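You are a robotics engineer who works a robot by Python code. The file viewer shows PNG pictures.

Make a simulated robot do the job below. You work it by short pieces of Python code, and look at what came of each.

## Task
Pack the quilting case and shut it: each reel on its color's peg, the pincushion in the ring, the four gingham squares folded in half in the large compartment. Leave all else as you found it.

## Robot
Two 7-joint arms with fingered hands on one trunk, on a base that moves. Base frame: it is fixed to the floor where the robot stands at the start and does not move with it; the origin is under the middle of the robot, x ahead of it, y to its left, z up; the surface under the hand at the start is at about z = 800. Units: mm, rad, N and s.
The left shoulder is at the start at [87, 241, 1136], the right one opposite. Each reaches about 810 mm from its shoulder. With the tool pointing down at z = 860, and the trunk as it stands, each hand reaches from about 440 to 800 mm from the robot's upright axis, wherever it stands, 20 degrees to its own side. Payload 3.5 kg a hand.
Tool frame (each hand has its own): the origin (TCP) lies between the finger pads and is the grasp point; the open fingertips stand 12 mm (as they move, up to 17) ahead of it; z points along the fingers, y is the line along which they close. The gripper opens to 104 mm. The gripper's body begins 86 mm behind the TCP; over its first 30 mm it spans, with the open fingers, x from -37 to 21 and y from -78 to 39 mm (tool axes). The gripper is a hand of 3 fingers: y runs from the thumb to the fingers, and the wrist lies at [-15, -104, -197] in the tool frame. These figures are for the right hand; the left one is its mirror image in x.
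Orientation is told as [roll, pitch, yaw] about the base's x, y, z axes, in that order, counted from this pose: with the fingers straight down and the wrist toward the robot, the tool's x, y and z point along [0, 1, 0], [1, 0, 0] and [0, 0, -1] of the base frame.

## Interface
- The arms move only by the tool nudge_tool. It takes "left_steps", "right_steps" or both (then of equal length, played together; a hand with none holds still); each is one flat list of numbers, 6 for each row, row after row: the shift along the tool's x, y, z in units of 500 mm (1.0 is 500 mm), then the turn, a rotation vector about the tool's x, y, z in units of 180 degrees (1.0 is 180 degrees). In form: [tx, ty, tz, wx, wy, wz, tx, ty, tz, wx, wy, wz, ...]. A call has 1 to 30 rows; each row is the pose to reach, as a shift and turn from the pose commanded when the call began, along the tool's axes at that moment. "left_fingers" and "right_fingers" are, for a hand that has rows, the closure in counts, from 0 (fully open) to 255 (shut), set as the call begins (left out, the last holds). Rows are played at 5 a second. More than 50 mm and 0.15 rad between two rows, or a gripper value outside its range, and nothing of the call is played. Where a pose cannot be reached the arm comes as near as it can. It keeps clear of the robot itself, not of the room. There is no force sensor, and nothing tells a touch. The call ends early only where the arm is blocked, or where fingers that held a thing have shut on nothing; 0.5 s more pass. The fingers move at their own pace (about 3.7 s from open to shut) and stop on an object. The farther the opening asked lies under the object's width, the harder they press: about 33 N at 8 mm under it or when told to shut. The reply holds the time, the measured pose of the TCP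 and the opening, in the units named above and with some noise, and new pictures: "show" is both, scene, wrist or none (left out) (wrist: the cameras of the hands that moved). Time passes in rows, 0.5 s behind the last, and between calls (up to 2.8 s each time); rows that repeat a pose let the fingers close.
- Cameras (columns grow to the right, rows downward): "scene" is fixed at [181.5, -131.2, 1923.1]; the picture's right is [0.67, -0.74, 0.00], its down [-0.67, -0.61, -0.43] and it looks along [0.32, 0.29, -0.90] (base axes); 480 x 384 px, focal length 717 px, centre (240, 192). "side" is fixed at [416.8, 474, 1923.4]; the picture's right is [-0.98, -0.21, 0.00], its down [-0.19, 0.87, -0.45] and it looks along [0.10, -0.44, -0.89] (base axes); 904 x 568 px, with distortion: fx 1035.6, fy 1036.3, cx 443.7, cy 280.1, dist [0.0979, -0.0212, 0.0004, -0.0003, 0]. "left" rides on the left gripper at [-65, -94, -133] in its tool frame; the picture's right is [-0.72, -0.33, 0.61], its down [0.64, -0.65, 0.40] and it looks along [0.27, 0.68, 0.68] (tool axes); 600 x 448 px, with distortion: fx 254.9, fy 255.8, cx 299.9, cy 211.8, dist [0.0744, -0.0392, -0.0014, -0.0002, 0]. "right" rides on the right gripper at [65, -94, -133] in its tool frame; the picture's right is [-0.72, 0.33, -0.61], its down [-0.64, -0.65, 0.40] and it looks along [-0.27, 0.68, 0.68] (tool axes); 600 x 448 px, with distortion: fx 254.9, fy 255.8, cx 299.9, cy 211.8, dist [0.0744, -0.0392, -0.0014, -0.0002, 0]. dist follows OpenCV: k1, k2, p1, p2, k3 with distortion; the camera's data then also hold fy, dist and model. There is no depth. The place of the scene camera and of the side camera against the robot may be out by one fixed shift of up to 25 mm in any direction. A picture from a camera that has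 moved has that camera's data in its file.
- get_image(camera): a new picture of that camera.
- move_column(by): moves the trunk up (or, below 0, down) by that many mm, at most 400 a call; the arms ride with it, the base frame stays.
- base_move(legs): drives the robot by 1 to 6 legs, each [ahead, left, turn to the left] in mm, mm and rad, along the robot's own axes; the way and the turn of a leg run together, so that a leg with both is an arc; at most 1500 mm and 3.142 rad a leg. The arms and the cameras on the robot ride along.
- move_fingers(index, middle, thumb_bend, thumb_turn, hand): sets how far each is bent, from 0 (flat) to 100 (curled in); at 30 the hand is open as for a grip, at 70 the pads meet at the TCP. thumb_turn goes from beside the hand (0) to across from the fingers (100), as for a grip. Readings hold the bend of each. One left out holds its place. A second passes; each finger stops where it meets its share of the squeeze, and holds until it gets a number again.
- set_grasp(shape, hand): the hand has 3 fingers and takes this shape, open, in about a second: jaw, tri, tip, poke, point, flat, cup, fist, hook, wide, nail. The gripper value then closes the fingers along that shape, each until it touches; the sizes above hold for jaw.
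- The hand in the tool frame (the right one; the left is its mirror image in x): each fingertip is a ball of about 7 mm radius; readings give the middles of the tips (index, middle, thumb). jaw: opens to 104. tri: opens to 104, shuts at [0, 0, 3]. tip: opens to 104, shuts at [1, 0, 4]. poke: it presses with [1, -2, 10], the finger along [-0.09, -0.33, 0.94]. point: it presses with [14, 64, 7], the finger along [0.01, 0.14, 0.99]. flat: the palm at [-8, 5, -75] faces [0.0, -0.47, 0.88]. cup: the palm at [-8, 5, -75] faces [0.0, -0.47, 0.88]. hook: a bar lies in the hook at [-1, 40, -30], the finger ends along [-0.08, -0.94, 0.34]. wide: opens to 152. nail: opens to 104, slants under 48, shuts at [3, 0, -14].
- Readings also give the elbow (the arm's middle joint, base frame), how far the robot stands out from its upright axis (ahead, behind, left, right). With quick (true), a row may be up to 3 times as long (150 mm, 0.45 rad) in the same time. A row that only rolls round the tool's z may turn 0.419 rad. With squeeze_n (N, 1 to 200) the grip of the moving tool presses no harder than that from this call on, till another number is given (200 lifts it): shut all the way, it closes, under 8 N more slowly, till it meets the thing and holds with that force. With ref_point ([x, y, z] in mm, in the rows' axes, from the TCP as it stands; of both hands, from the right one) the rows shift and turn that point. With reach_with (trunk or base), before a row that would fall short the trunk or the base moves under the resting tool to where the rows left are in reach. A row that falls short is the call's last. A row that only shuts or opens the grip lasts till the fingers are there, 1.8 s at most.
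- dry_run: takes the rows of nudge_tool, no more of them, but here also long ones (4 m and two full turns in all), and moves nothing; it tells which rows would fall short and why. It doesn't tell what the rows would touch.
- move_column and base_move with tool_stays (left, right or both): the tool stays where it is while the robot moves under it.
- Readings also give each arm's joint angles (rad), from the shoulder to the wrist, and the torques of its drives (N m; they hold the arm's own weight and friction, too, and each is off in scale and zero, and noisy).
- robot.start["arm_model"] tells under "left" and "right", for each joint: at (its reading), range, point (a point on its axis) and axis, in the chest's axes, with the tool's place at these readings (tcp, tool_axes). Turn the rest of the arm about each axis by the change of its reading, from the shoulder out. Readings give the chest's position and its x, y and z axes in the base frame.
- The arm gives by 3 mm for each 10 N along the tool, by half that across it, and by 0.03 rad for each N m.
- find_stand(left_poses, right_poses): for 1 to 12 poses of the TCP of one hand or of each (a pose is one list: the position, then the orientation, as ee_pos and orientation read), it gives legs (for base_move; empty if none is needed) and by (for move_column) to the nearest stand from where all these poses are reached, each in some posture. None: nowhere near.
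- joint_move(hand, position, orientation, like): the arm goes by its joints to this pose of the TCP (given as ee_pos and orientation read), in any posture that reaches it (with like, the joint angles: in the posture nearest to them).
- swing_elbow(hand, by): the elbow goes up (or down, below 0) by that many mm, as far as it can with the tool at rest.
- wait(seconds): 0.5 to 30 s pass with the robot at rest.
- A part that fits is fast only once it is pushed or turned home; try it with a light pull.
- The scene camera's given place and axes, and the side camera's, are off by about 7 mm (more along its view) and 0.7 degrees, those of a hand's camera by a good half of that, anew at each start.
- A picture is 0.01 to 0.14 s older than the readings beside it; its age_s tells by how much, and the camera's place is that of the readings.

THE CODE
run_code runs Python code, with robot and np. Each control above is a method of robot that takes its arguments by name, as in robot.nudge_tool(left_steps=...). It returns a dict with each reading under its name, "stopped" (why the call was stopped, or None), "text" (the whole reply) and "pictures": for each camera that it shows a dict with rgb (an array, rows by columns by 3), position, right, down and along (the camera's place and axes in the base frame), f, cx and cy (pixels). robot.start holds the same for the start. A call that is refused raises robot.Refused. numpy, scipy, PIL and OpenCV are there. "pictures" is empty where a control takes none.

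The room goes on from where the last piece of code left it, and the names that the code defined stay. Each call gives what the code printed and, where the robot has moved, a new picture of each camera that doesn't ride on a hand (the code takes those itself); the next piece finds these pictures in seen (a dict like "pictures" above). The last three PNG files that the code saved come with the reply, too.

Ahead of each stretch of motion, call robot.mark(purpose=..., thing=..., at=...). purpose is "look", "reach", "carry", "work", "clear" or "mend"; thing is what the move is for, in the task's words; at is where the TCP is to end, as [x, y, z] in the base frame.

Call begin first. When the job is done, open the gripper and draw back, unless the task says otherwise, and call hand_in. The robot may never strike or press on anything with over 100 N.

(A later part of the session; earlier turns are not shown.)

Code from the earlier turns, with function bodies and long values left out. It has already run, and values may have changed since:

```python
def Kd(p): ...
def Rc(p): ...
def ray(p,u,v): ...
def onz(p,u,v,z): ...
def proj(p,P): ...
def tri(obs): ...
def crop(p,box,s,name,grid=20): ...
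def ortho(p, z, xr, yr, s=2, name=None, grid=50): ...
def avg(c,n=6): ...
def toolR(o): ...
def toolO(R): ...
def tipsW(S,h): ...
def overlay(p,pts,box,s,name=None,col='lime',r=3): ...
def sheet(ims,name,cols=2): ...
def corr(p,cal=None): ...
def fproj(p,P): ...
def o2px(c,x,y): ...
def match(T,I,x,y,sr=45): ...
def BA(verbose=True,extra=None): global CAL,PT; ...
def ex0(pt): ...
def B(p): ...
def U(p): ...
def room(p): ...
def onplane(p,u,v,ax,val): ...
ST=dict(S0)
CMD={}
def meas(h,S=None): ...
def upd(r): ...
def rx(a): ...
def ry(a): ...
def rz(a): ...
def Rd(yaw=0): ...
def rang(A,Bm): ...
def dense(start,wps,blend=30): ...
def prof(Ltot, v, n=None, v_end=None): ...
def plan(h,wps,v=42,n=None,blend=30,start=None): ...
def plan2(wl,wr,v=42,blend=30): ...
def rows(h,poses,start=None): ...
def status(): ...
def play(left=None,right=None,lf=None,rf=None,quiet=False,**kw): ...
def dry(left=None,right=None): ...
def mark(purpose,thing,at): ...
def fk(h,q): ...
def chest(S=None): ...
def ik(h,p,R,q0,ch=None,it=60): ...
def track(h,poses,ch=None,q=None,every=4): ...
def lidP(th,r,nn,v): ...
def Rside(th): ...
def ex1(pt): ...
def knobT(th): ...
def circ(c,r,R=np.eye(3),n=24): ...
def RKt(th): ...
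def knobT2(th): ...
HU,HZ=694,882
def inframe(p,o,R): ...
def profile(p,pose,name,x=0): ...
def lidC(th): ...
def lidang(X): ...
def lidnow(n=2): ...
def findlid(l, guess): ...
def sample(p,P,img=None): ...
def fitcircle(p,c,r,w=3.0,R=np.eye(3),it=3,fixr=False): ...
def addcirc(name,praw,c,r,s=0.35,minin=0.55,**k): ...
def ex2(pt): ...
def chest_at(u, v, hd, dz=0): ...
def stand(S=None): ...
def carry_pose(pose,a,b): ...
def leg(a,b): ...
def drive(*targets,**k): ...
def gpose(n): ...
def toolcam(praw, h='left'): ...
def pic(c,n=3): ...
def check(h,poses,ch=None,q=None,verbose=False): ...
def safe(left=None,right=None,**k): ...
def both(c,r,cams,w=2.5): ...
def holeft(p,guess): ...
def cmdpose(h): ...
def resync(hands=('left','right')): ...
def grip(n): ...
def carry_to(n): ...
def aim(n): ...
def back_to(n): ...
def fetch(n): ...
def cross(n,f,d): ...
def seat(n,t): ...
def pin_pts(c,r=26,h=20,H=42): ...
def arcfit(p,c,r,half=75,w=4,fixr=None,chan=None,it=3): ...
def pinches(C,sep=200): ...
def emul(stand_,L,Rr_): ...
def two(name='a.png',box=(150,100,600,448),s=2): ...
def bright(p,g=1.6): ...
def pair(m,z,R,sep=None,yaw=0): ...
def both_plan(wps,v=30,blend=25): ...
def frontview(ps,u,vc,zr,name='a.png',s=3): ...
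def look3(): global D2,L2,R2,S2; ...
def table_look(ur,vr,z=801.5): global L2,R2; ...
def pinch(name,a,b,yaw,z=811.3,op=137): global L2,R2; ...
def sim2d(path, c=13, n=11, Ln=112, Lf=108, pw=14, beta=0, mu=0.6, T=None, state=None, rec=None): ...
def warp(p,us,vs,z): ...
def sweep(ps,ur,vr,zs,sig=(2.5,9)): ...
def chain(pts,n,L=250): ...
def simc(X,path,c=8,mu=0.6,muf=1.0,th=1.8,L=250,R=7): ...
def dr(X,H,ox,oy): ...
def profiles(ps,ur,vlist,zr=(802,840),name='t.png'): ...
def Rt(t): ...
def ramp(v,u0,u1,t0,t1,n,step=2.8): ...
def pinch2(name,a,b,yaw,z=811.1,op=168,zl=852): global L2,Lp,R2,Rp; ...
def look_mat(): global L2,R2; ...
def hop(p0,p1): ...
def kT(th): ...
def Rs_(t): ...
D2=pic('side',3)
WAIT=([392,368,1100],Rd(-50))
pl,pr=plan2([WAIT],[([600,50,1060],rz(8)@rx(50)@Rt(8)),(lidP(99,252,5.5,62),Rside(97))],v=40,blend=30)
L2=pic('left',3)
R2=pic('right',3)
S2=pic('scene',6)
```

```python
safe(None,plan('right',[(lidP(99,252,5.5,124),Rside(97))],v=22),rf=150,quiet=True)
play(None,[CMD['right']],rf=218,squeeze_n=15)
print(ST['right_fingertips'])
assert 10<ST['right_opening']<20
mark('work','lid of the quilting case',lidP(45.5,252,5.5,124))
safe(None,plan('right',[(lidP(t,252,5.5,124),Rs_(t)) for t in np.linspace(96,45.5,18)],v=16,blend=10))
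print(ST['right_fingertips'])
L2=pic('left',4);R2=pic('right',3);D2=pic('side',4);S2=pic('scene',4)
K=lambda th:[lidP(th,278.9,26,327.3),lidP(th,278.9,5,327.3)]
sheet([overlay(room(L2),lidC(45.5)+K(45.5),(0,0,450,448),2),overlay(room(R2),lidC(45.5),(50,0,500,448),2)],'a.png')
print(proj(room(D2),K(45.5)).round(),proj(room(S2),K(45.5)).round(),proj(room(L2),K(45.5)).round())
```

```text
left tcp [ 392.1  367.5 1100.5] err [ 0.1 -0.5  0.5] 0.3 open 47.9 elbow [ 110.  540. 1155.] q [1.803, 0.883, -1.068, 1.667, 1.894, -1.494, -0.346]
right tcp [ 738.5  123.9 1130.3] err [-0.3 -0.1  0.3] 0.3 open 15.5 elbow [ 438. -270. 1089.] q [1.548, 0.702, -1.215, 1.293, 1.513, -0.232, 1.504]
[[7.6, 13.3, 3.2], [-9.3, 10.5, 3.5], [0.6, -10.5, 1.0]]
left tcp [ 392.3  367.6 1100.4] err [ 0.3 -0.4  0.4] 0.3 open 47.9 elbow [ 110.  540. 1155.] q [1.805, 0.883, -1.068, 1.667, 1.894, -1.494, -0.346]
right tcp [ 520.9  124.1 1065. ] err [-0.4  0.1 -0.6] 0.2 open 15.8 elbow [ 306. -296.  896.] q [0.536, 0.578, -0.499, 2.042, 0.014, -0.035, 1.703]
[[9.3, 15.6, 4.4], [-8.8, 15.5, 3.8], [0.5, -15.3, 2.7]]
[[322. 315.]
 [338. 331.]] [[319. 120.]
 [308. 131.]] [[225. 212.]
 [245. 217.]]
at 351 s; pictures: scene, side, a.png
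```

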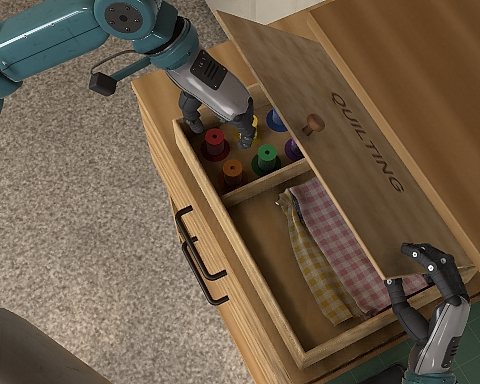

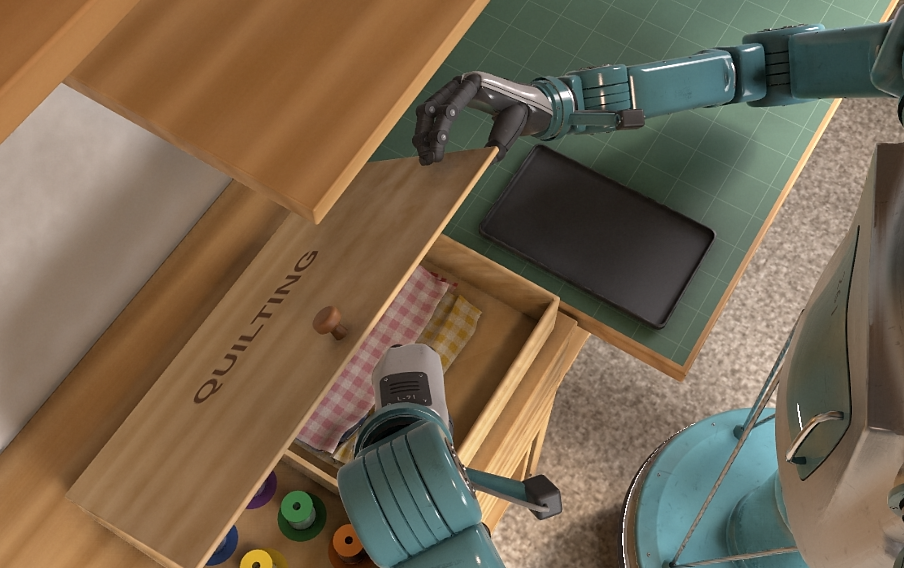

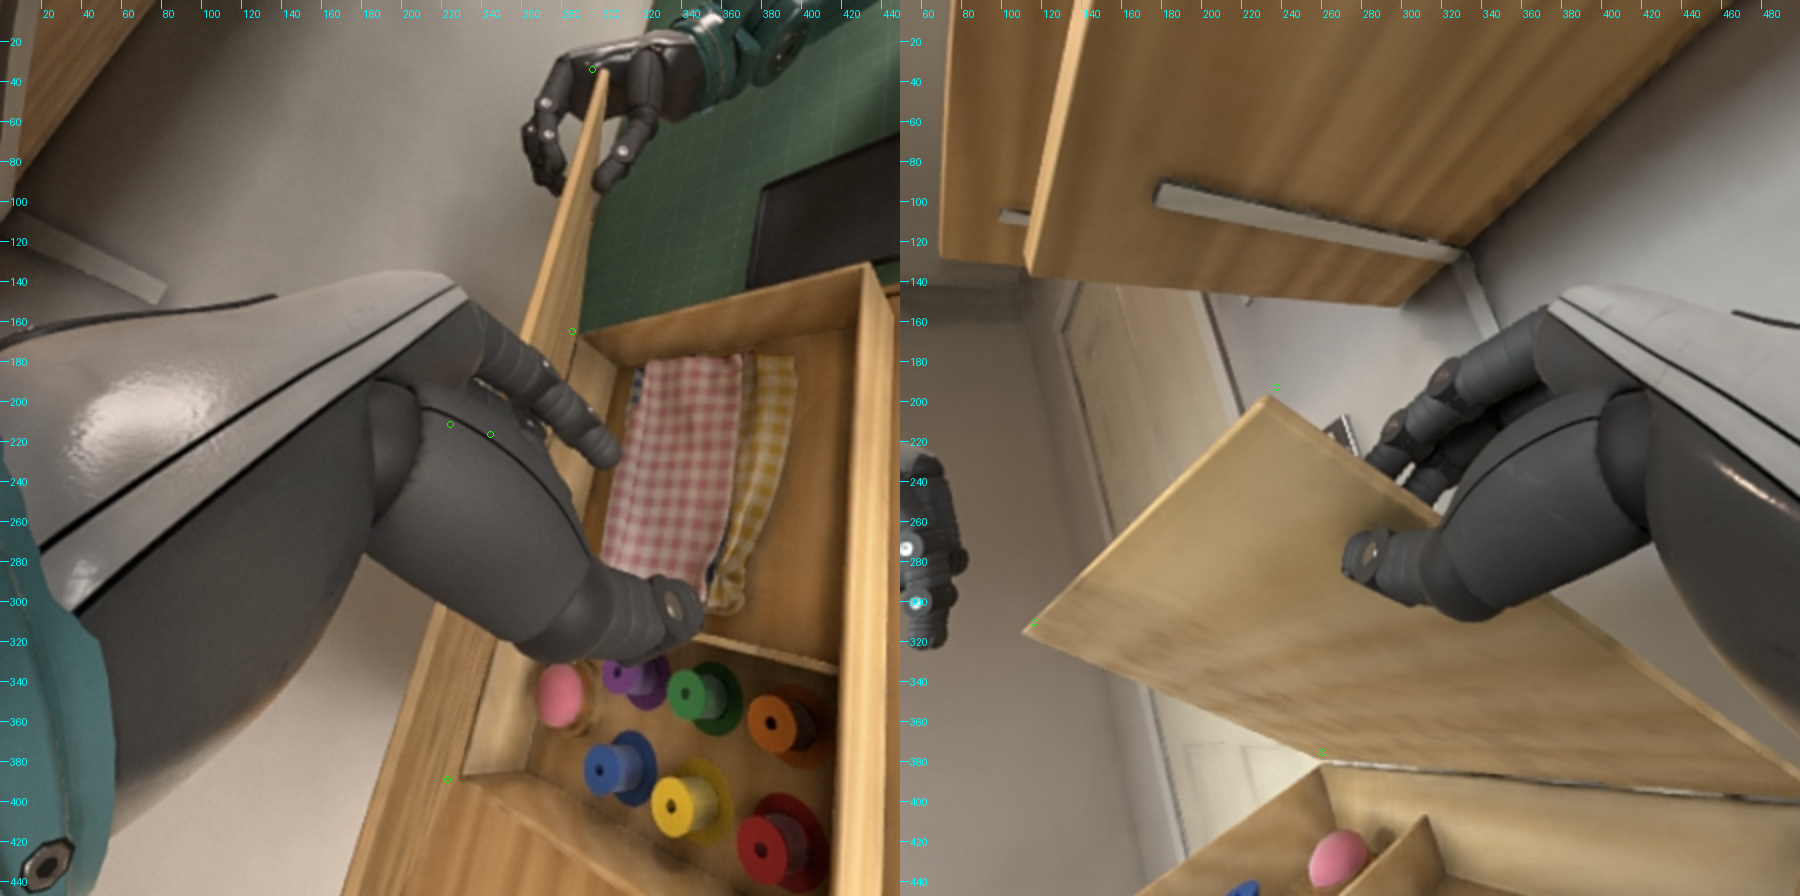

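```python
D,S=room(D2),room(S2)
sheet([overlay(bright(D,1.2),[kT(45),kT(44.3)],(300,295,360,355),14),overlay(bright(S,1.6),[kT(45),kT(44.3)],(285,95,345,155),14)],'a.png')
print(kT(45).round(1),kT(44.3).round(1))
for th in (44,44.5,45,45.5):
    print(th,proj(D,[lidP(th,308,5,104),lidP(th,278.9,26,327.3),lidP(th,278.9,5,327.3)]).round(1).tolist(),proj(S,[lidP(th,308,5,104),lidP(th,308,5,549.5),lidP(th,278.9,26,327.3)]).round(1).tolist())
```

```text
[ 512.1  326.5 1089.4] [ 509.6  326.5 1087.2]
44 [[496.2, 149.3], [327.6, 320.7], [343.3, 335.9]] [[383.8, 279.6], [215.3, 11.6], [315.0, 123.9]]
44.5 [[494.5, 147.2], [325.6, 318.9], [341.5, 334.1]] [[385.5, 278.4], [216.4, 10.2], [316.4, 122.7]]
45 [[492.8, 145.2], [323.6, 317.1], [339.6, 332.4]] [[387.2, 277.1], [217.6, 8.9], [317.7, 121.5]]
45.5 [[491.1, 143.1], [321.6, 315.2], [337.7, 330.6]] [[388.9, 275.9], [218.8, 7.5], [319.1, 120.3]]
at 351 s; pictures: a.png
```

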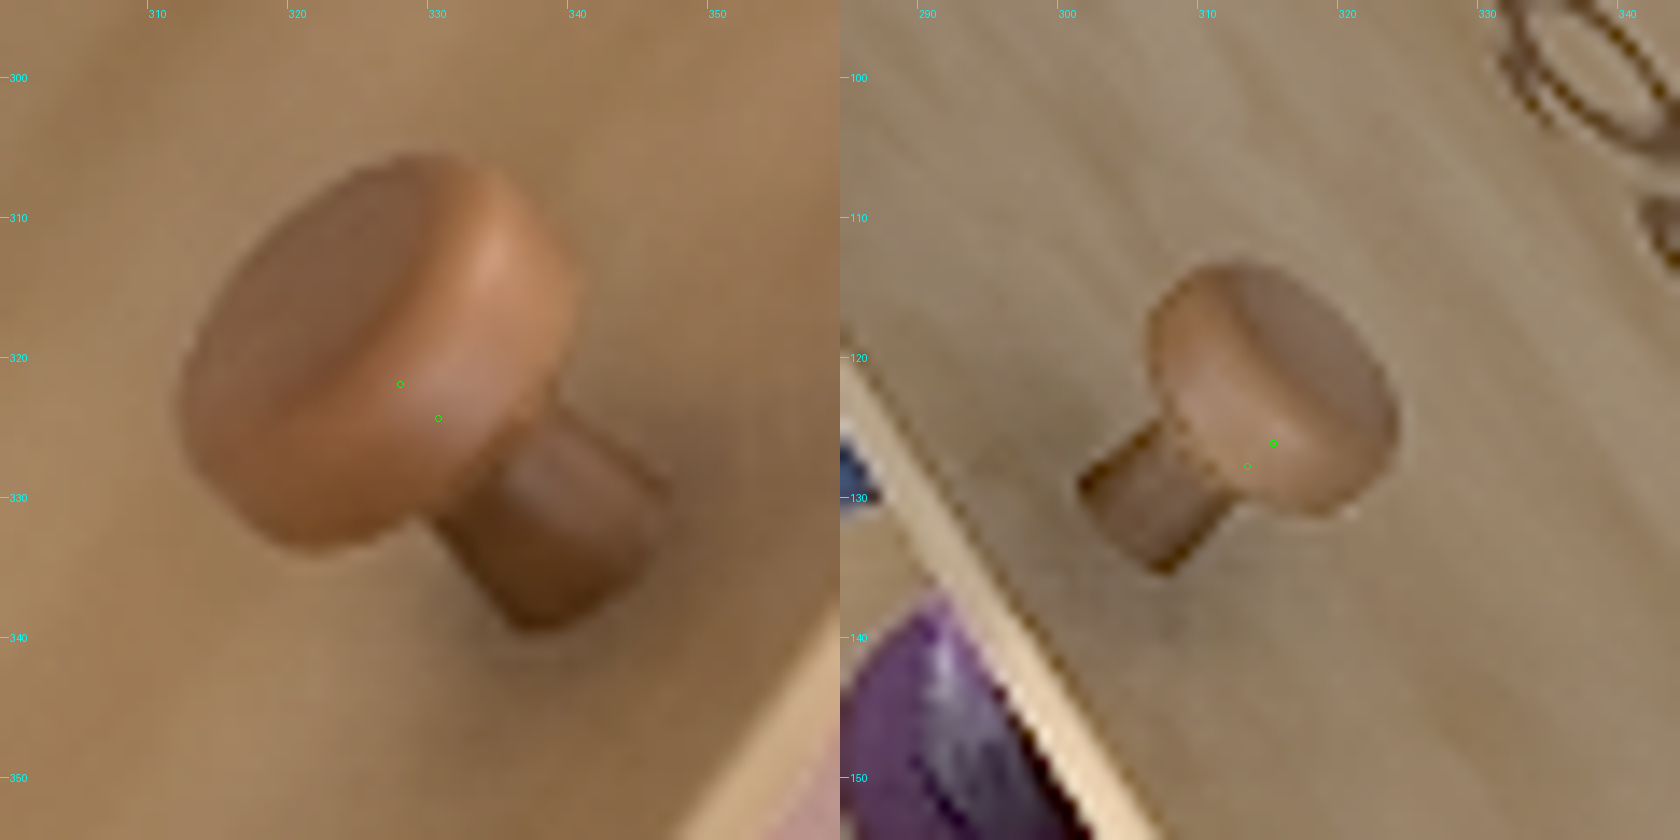

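```python
H,e=tri([(D,326.5,319.8),(S,315.4,122.3)]);Nb,e2=tri([(D,341.3,333.3),(S,306.2,131.3)]);print(H.round(1),e,Nb.round(1),e2)
def inv(P,th):
    t=np.radians(th);d=np.array(P)-[HU,0,HZ];return round(-d[0]*np.cos(t)+d[2]*np.sin(t),1),round(d[0]*np.sin(t)+d[2]*np.cos(t),1)
print('head r,n',inv(H,44.25),'base',inv(Nb,44.25))
tip=lambda th:kT(th)+3.5*RKt(th)[:,2]
print('tips at shut',inv(tip(0),0),tip(0).round(1),'tips at old 45',inv(tip(45),45.5),inv(tip(45),45))
```

```text
[ 511.9  327.9 1097.1] [array([-0.1, -0.1]), array([-0.1,  0.1])] [ 498.7  327.6 1084.3] [array([-0.6, -0.4]), array([-0.4,  0.2])]
head r,n (np.float64(280.5), np.float64(27.0)) base (np.float64(281.1), np.float64(8.7))
tips at shut (np.float64(275.9), np.float64(17.1)) [418.1 326.5 899.1] tips at old 45 (np.float64(272.4), np.float64(13.8)) (np.float64(272.3), np.float64(16.2))
at 351 s; pictures: none, as the robot has not moved
```

```python
TH=44.25
def kC(th):
    f=th/TH; return lidP(th,277.7+1.6*f,16.5-0.5*f,327.0+0.5*f)-3.5*RKt(th)[:,2]
p0=kC(TH);print(p0.round(1),kC(0).round(1))
mark('reach','knob of the quilting case lid',p0)
safe(plan('left',[(p0+[-70,8,42],ry(-13)@Rd(-82)),(p0+[-24,0,40],RKt(TH)),(p0,RKt(TH))],v=26,blend=18),None)
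print(ST['left_fingertips'])
L2=pic('left',4);S2=pic('scene',4);R2=pic('right',3)
sheet([overlay(bright(room(L2),1.2),[H,Nb],(230,170,400,340),5),overlay(bright(room(S2),1.6),[H,Nb],(265,70,365,170),8)],'a.png')
```

```text
[ 504.3  327.5 1091.8] [415.2 327.  901.8]
left tcp [ 504.2  326.9 1092.1] err [-0.1 -0.6  0.3] 0.3 open 47.9 elbow [ 223.  448. 1167.] q [1.822, 0.393, -1.049, 0.969, 1.888, -1.681, -1.293]
right tcp [ 520.9  123.9 1065.3] err [-0.4 -0.1 -0.3] 0.2 open 14.0 elbow [ 305. -295.  898.] q [0.531, 0.576, -0.501, 2.032, 0.012, -0.026, 1.702]
[[0.0, 30.6, 3.8], [8.7, -3.9, -47.5], [-0.1, -31.4, 2.5]]
at 354 s; pictures: scene, side, a.png
```

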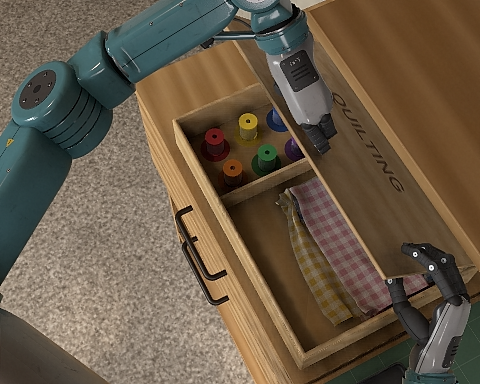

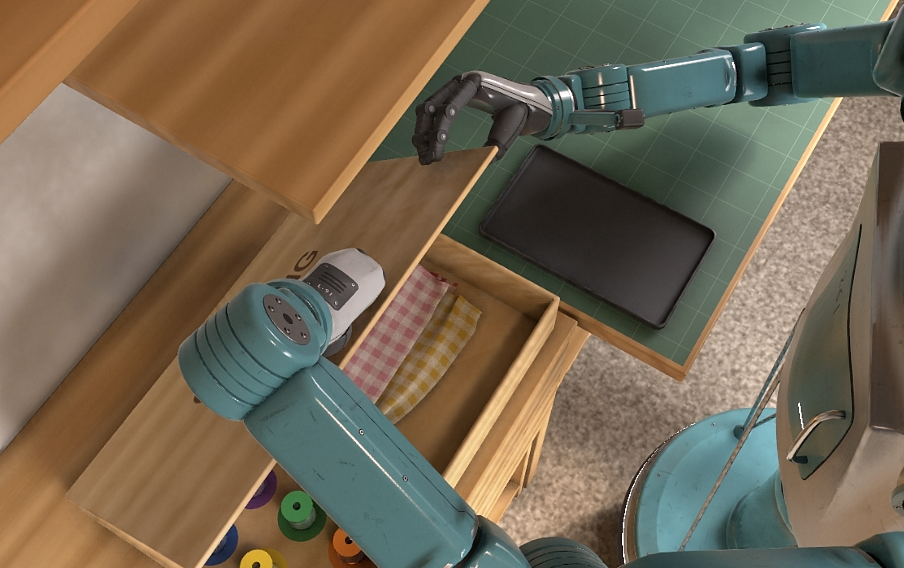

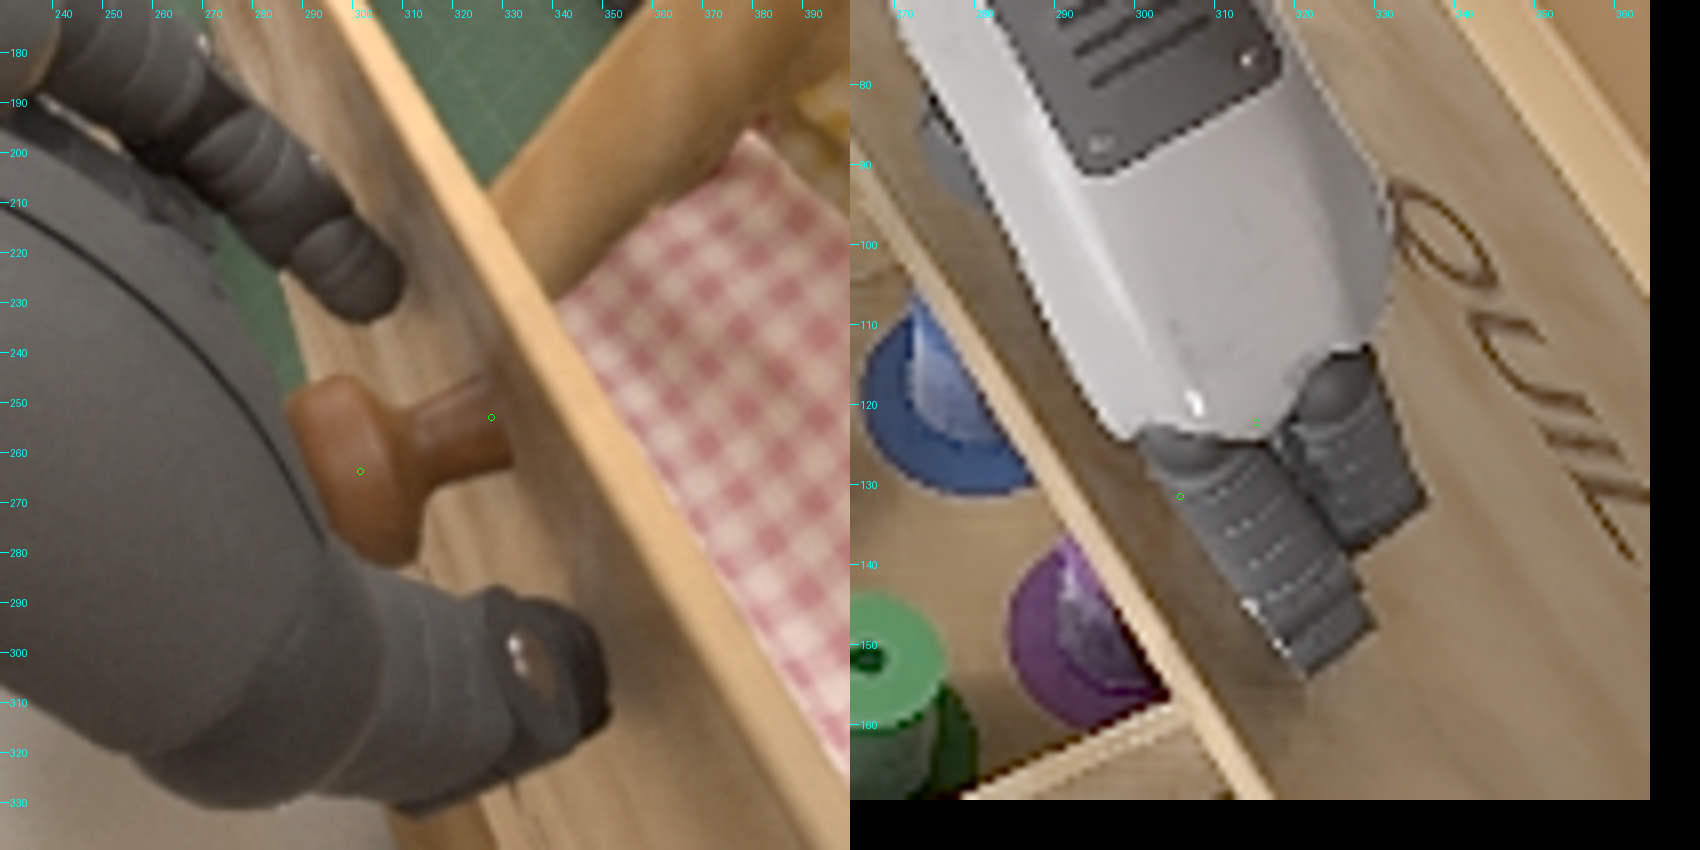

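```python
play([CMD['left']],None,lf=255,squeeze_n=15)
print(ST['left_fingertips'])
assert 8<ST['left_opening']<28
mark('clear','lid of the quilting case',lidP(45.5,252,5.5,60))
play(None,[CMD['right']],rf=165)
print(ST['left_fingertips'],ST['left_opening'])
L2=pic('left',3);R2=pic('right',3);D2=pic('side',3)
sheet([overlay(bright(room(L2),1.2),[H,Nb],(230,170,400,340),5),overlay(bright(room(D2),1.2),[lidP(TH,308,5,104)],(400,60,570,230),5)],'a.png')
```

```text
left tcp [ 504.4  327.1 1091.9] err [ 0.1 -0.4  0.1] 0.2 open 6.5 elbow [ 223.  448. 1167.] q [1.82, 0.394, -1.049, 0.97, 1.888, -1.679, -1.292]
right tcp [ 521.3  124.1 1065.2] err [-0.   0.1 -0.4] 0.2 open 15.1 elbow [ 305. -295.  898.] q [0.531, 0.576, -0.501, 2.032, 0.012, -0.026, 1.702]
[[-1.3, 10.2, 3.6], [8.0, -4.3, -56.3], [-0.4, -12.0, 2.8]]
Traceback (most recent call last):
  File "code131", line 4, in <module>
    assert 8<ST['left_opening']<28
           ^^^^^^^^^^^^^^^^^^^^^^^
AssertionError
at 357 s; pictures: scene, side
```

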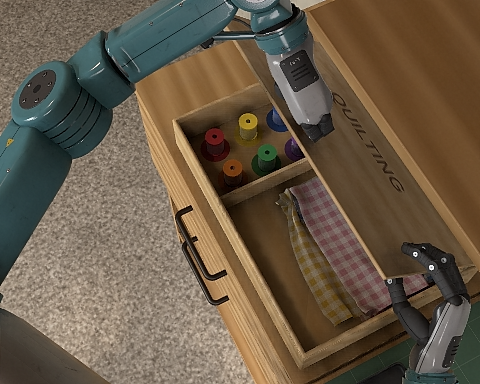

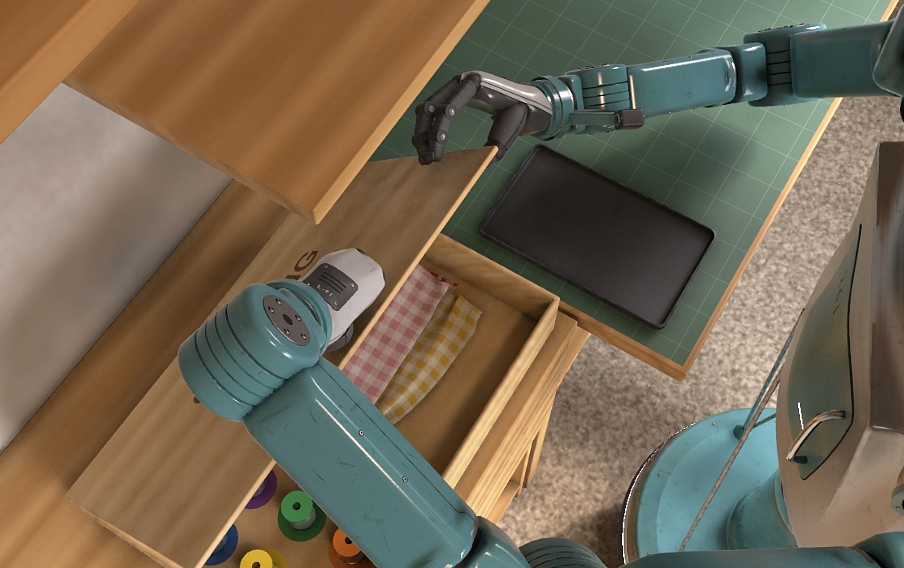

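```python
L2=pic('left',4);R2=pic('right',4)
tips=U(tipsW(ST,'left'));print([inv(t,TH) for t in tips],np.round(tips,1))
sheet([overlay(bright(room(L2),1.3),[H,Nb],(260,200,380,320),7),overlay(bright(room(R2),1.3),[H,Nb],(60,220,200,340),7)],'a.png')
```

```text
[(np.float64(280.0), np.float64(15.0)), (np.float64(325.3), np.float64(55.2)), (np.float64(280.2), np.float64(16.2))] [[ 503.9  316.9 1088.1]
 [ 499.5  331.3 1148.6]
 [ 504.6  339.1 1089.1]]
at 357 s; pictures: a.png
```

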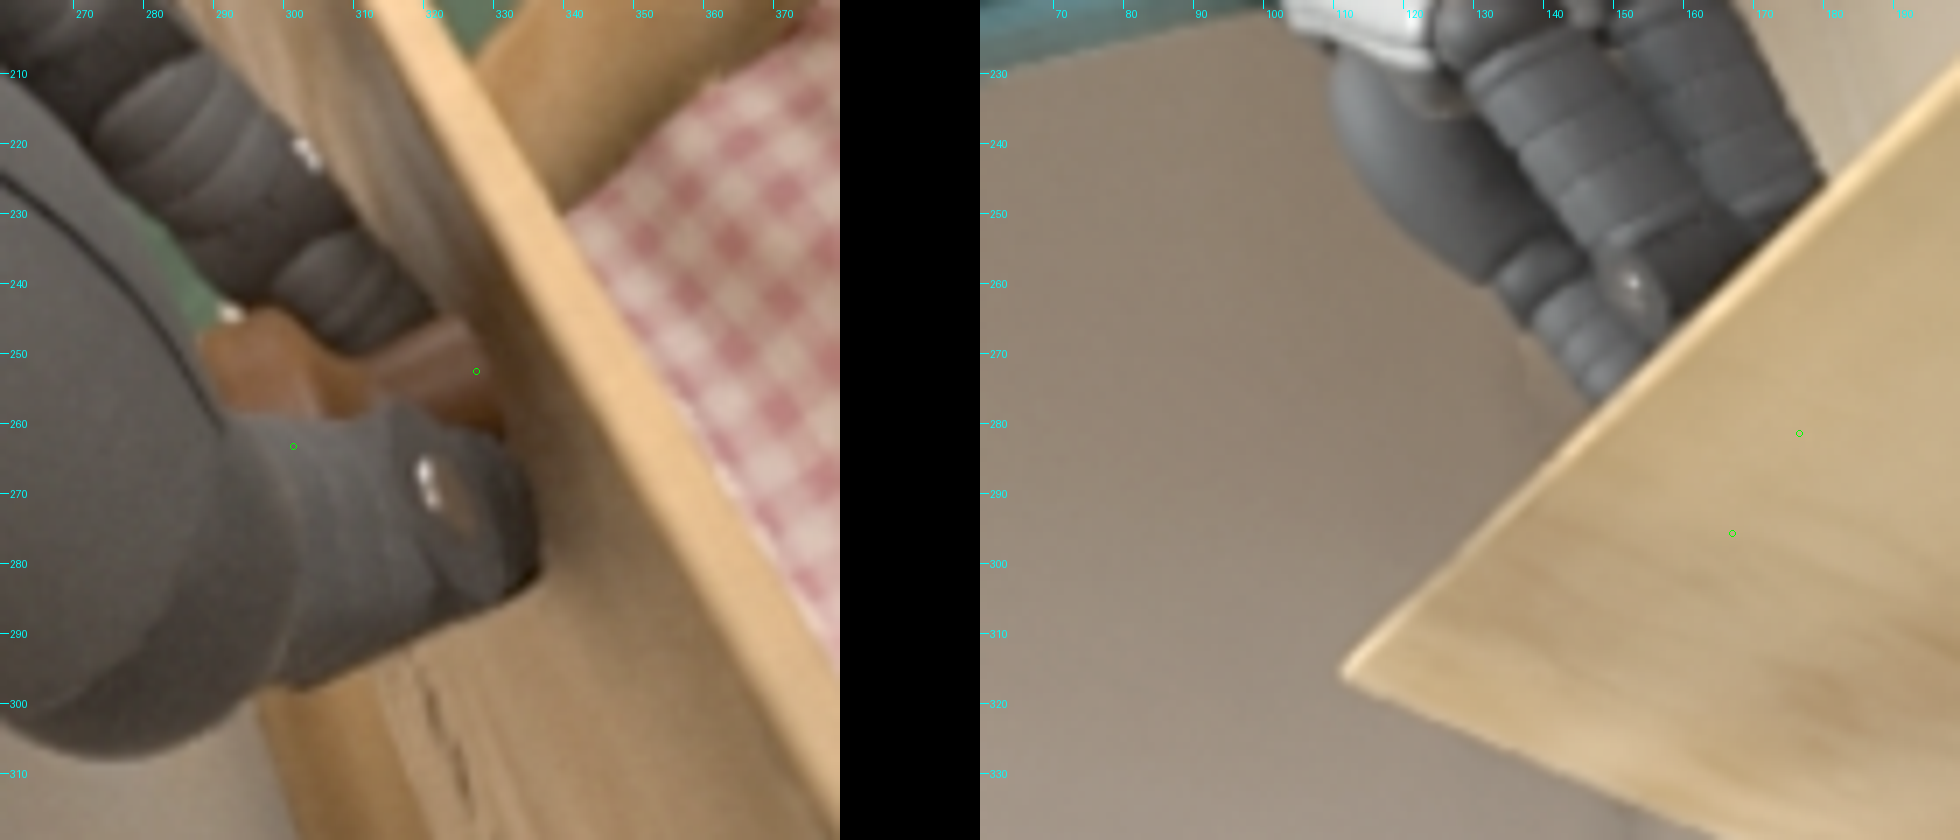

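```python
mark('clear','lid of the quilting case',lidP(45.5,252,5.5,60))
play(None,[CMD['right']],rf=165)
print(ST['left_fingertips'],ST['left_opening'])
L2=pic('left',3);R2=pic('right',3);D2=pic('side',3)
sheet([overlay(bright(room(L2),1.2),[H,Nb],(230,170,400,340),5),overlay(bright(room(D2),1.2),[lidP(TH,308,5,104)],(400,60,570,230),5)],'a.png')
```

```text
left tcp [ 504.3  327.3 1091.8] err [-0.  -0.2  0. ] 0.2 open 6.5 elbow [ 223.  449. 1167.] q [1.82, 0.394, -1.049, 0.97, 1.888, -1.679, -1.292]
right tcp [ 521.5  124.1 1065.4] err [ 0.2  0.1 -0.2] 0.2 open 36.4 elbow [ 305. -295.  898.] q [0.531, 0.576, -0.501, 2.032, 0.012, -0.026, 1.702]
[[-1.3, 10.2, 3.6], [8.4, -3.4, -58.9], [-0.8, -12.2, 3.0]] 6.5
at 358 s; pictures: scene, side, a.png
```

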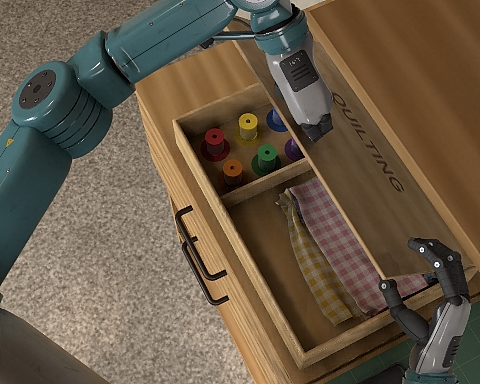

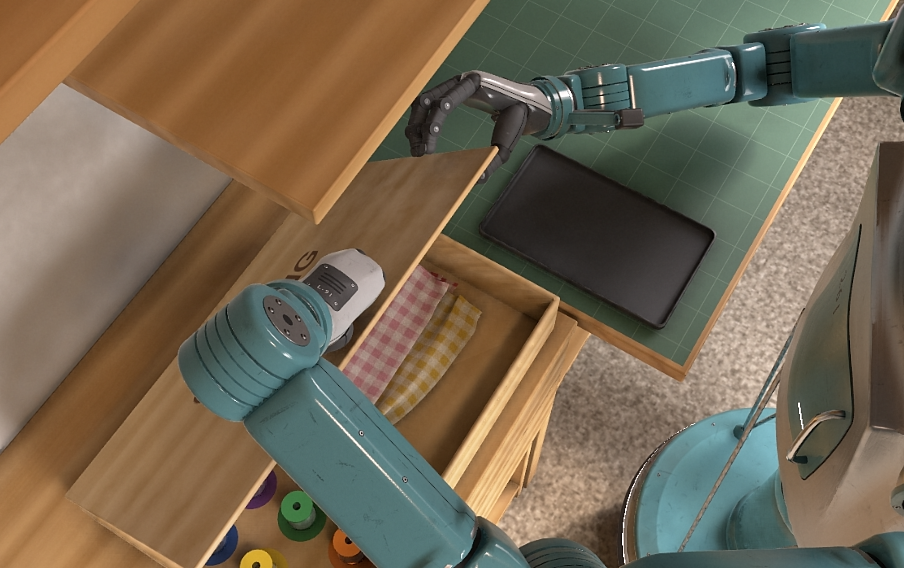

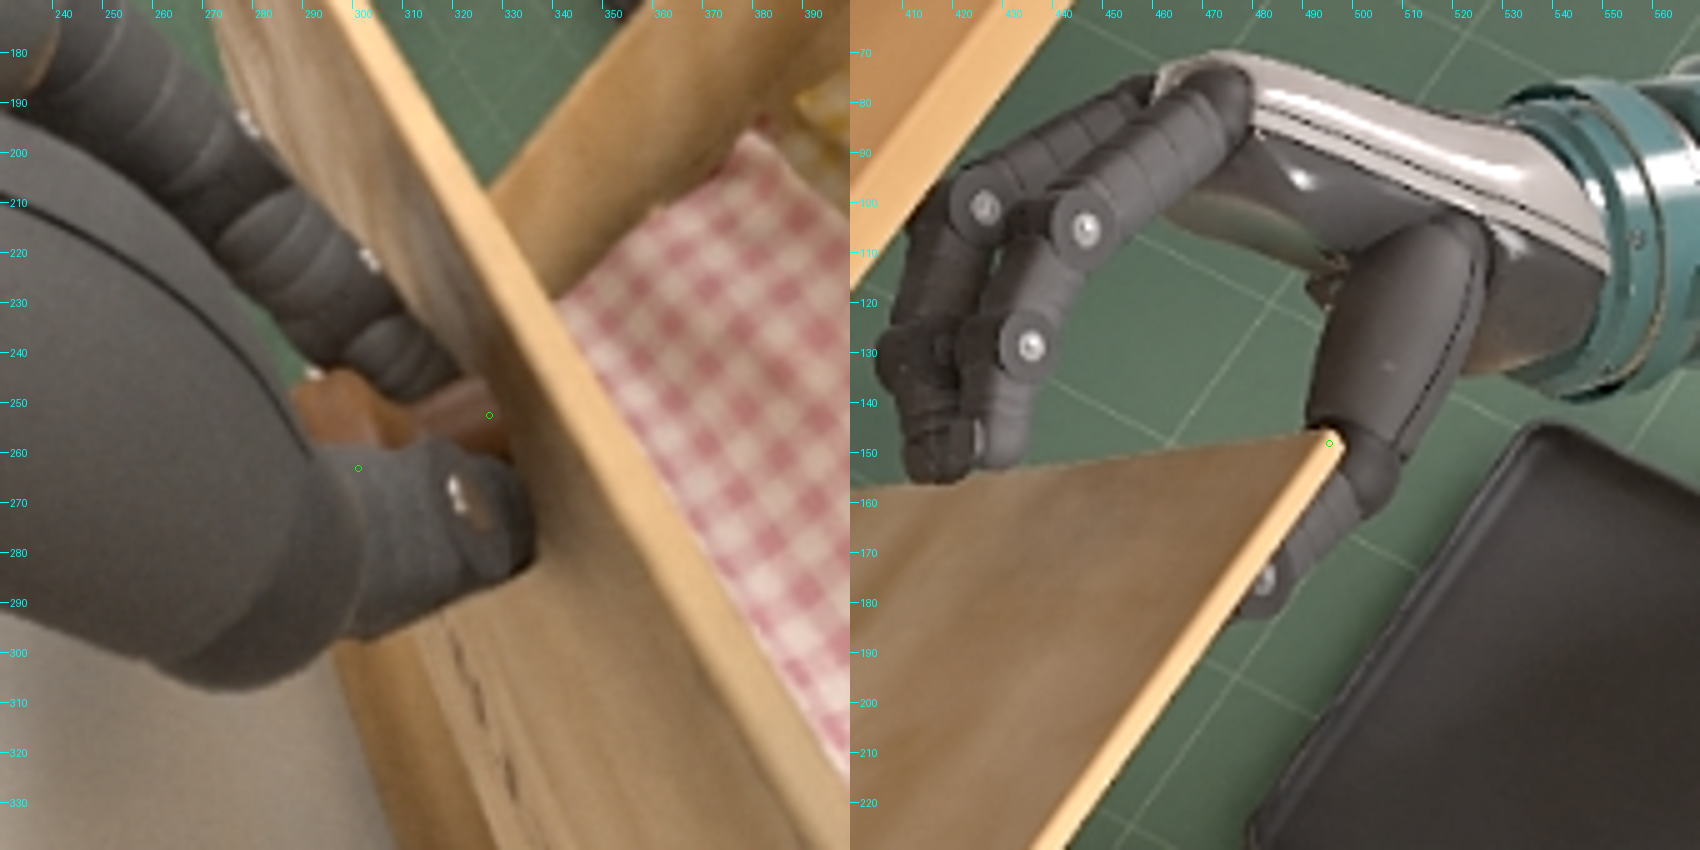

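```python
def kC(th):
    f=th/TH; return lidP(th,278.3+1.0*f,15.4+0.6*f,327.0+0.5*f)-3.5*RKt(th)[:,2]
ths=[TH]*4+[43.2,41,38,34.5,31,27.5,24,20.5,17,13.5,10.3,7.5,5.2,3.4,2.1,1.1,0.4,0]
pl=[(kC(t),RKt(t)) for t in ths]
pr=plan('right',[(lidP(45.5,252,5.5,60),Rs_(45.5)),([490,10,1075],Rs_(55))],v=24,blend=15)
print([round(p[0][1]) for p in pr]); pr=pr+[pr[-1]]*(len(pl)-len(pr))
mark('work','lid of the quilting case',kC(0))
safe(pl,pr,rf=120) if False else safe(pl,pr)
print(ST['left_fingertips'],ST['left_opening'])
L2=pic('left',3);R2=pic('right',3);D2=pic('side',3);S2=pic('scene',3)
sheet([overlay(bright(room(L2),1.2),lidC(0),(150,0,600,448),2),overlay(bright(room(R2),1.2),lidC(0),(0,0,450,448),2)],'a.png')
```

```text
[117, 100, 80, 60, 43, 25, 14, 10]
left tcp [414.7 327.1 901.5] err [0.1 0.1 0.8] 0.5 open 7.6 elbow [ 108.  528. 1052.] q [1.326, 0.841, -1.1, 1.733, 1.791, -1.211, -1.264]
right tcp [ 489.7   10.7 1074.8] err [-0.3  0.7 -0.2] 0.2 open 36.4 elbow [ 242. -402.  937.] q [0.126, 0.885, -0.115, 2.314, 0.206, -0.01, 1.847]
[[-6.7, 9.1, 4.1], [8.4, -3.4, -58.9], [-5.3, -14.1, 3.8]] 7.6
at 362 s; pictures: scene, side, a.png
```

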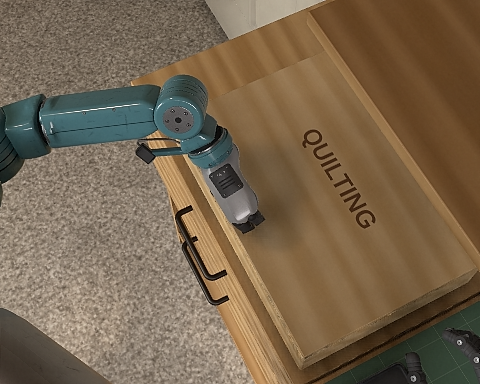

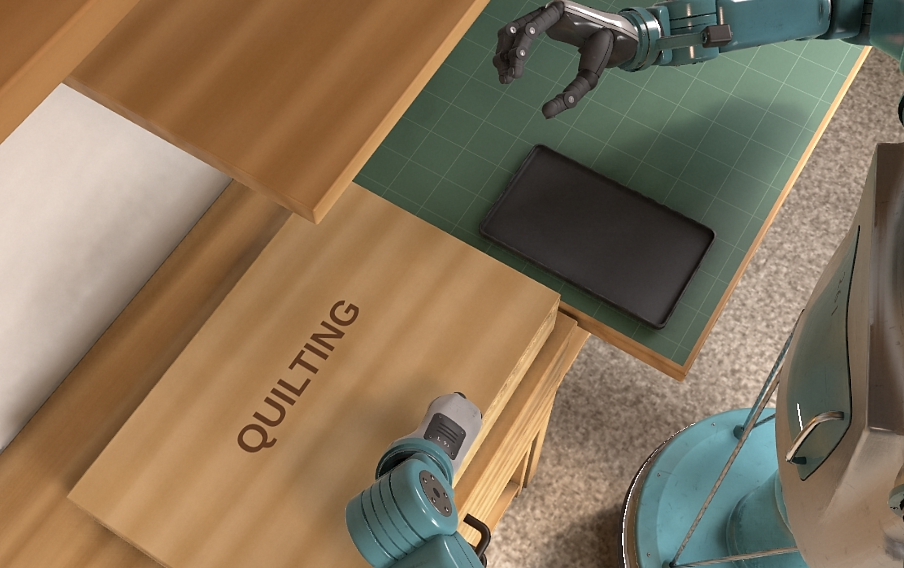

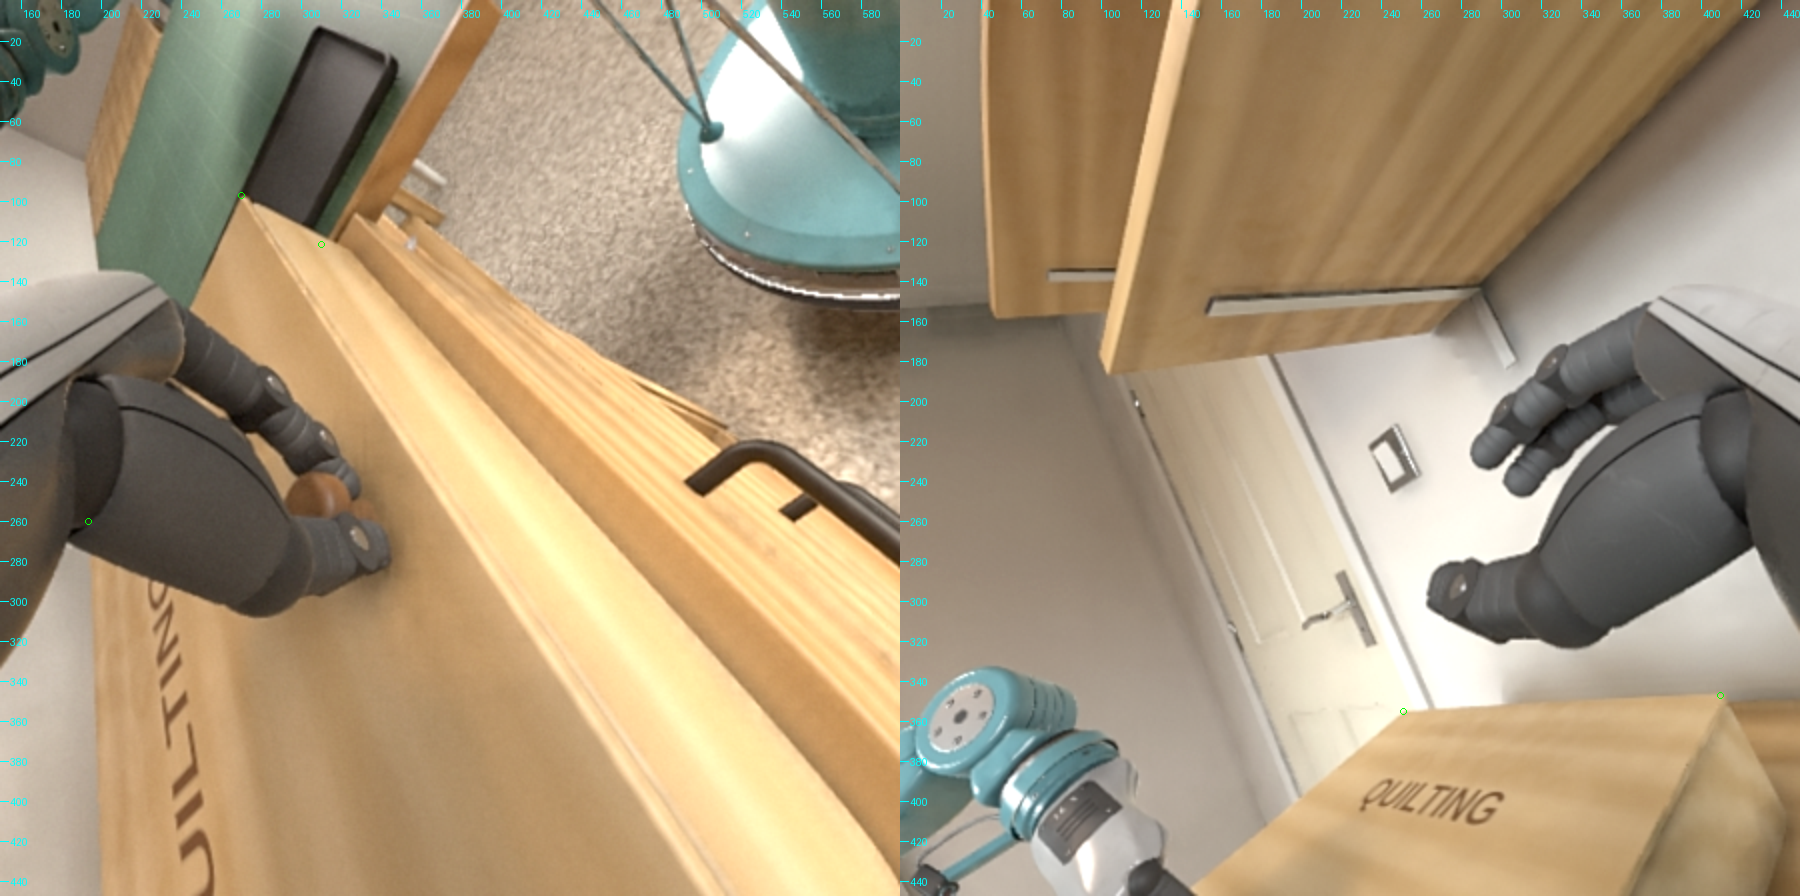

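```python
status()
import inspect
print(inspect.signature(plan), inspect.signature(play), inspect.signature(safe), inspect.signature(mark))
print(CMD['left'])
print(CMD['right'])
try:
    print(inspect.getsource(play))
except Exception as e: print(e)
print(lidC(0))
```

```text
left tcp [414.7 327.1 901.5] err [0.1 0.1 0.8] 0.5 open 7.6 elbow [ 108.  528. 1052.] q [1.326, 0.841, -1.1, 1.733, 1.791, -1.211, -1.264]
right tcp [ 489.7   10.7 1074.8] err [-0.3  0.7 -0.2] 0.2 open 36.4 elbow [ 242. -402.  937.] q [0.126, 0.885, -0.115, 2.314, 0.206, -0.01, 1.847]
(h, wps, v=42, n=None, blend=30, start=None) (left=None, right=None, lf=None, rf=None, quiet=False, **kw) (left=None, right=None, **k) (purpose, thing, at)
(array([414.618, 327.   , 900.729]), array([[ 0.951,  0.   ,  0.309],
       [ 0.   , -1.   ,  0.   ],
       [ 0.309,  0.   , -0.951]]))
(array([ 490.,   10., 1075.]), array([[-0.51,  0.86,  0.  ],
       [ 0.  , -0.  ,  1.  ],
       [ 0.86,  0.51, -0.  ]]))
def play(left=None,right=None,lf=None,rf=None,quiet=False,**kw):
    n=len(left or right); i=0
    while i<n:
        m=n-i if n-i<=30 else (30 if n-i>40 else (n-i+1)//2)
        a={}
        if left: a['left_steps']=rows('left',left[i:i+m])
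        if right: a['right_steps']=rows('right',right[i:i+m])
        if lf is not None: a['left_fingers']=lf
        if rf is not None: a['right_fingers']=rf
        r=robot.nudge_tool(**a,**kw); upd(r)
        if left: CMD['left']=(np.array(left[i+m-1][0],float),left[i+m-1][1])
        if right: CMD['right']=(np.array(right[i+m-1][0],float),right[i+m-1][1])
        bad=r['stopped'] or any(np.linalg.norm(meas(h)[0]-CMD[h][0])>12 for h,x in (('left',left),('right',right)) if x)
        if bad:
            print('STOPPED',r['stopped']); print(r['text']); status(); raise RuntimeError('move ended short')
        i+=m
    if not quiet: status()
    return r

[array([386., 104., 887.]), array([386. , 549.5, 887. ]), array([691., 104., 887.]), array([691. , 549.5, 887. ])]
at 362 s; pictures: none, as the robot has not moved
```

```python
mark('clear','knob of the quilting case lid',(380,360,1010))
r=play([CMD['left']],None,lf=115)
print(r['text'][:900])
```

```text
left tcp [414.6 326.7 902.1] err [ 0.  -0.3  1.4] 0.2 open 56.5 elbow [ 109.  529. 1052.] q [1.332, 0.84, -1.103, 1.738, 1.784, -1.215, -1.257]
right tcp [ 489.8   10.7 1074.7] err [-0.2  0.7 -0.3] 0.2 open 36.4 elbow [ 242. -402.  937.] q [0.126, 0.885, -0.115, 2.314, 0.206, -0.01, 1.847]
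time: 364.1
left_ee_pos: [501.1, 166.1, 902.1]
left_orientation: [0.316, 0.002, -1.916]
left_opening: 56.5
left_shape: tip
left_bend: [48.0, 93.0, 49.0, 100.0]
left_fingertips: [[-0.6, 36.3, 3.9], [8.5, -4.3, -47.4], [-0.1, -36.6, 3.3]]
left_joint angles: [1.332, 0.84, -1.103, 1.738, 1.784, -1.215, -1.257]
left_joint torques: [11.66, 3.0, 5.9, 1.4, 0.44, 0.42, 0.1]
left_elbow: [282.0, 460.0, 1052.0]
right_ee_pos: [464.2, -156.7, 1074.7]
right_orientation: [1.569, -0.536, -0.349]
right_opening: 36.4
right_shape: tri
right_bend: [56.0, 56.0, 56.0, 100.0]
right_fingertips: [[8.8, 24.7, 4.1], [-8.9, 26.1, 3.9], [1.0, -27.2, 2.7]]
right_joint angles: [0.126, 0.885, -0.115, 2.314, 0.206, -0.01, 1.847]
right_joint torques: [4.86, 6.01, 3.75, 2.73, 0.01, 0.57, -0.11]
right_elbow: [91.0, -460.0, 937.0]
left joints allow a turn about the tool's z of: [2.443, -2.443]
trunk travel left (down, up): [
at 364 s; pictures: scene, side
```

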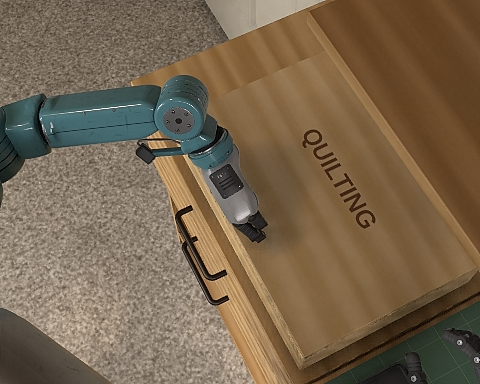

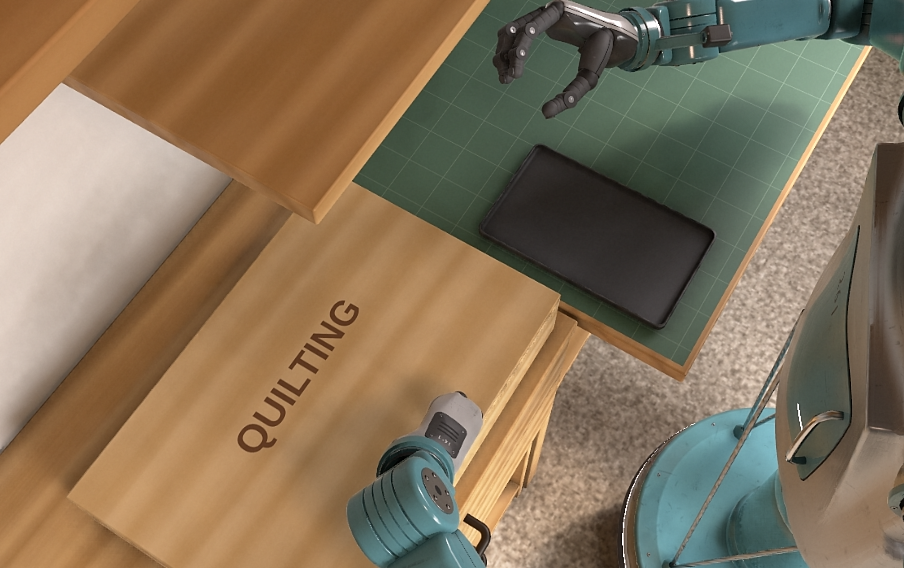

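```python
p0,R0=CMD['left']
w=plan('left',[(p0+np.array([-12,0,45.]),R0),(np.array([380,360,1010.]),R0)],v=30,blend=20)
print(len(w),[np.round(x[0]) for x in w])
r=safe(w,None,lf=60)
```

```text
7 [array([412., 327., 909.]), array([407., 327., 928.]), array([401., 330., 950.]), array([394., 340., 971.]), array([387., 351., 991.]), array([ 382.,  357., 1005.]), array([ 380.,  360., 1010.])]
left tcp [ 379.6  360.3 1010.9] err [-0.4  0.3  0.9] 91.3 open 78.8 elbow [  86.  547. 1099.] q [1.503, 0.956, -0.988, 1.796, 1.962, -1.417, -1.183]
right tcp [ 489.9   10.6 1074.7] err [-0.1  0.6 -0.3] 91.3 open 36.4 elbow [ 242. -401.  938.] q [0.124, 0.885, -0.117, 2.313, 0.206, -0.009, 1.847]
at 366 s; pictures: scene, side
```

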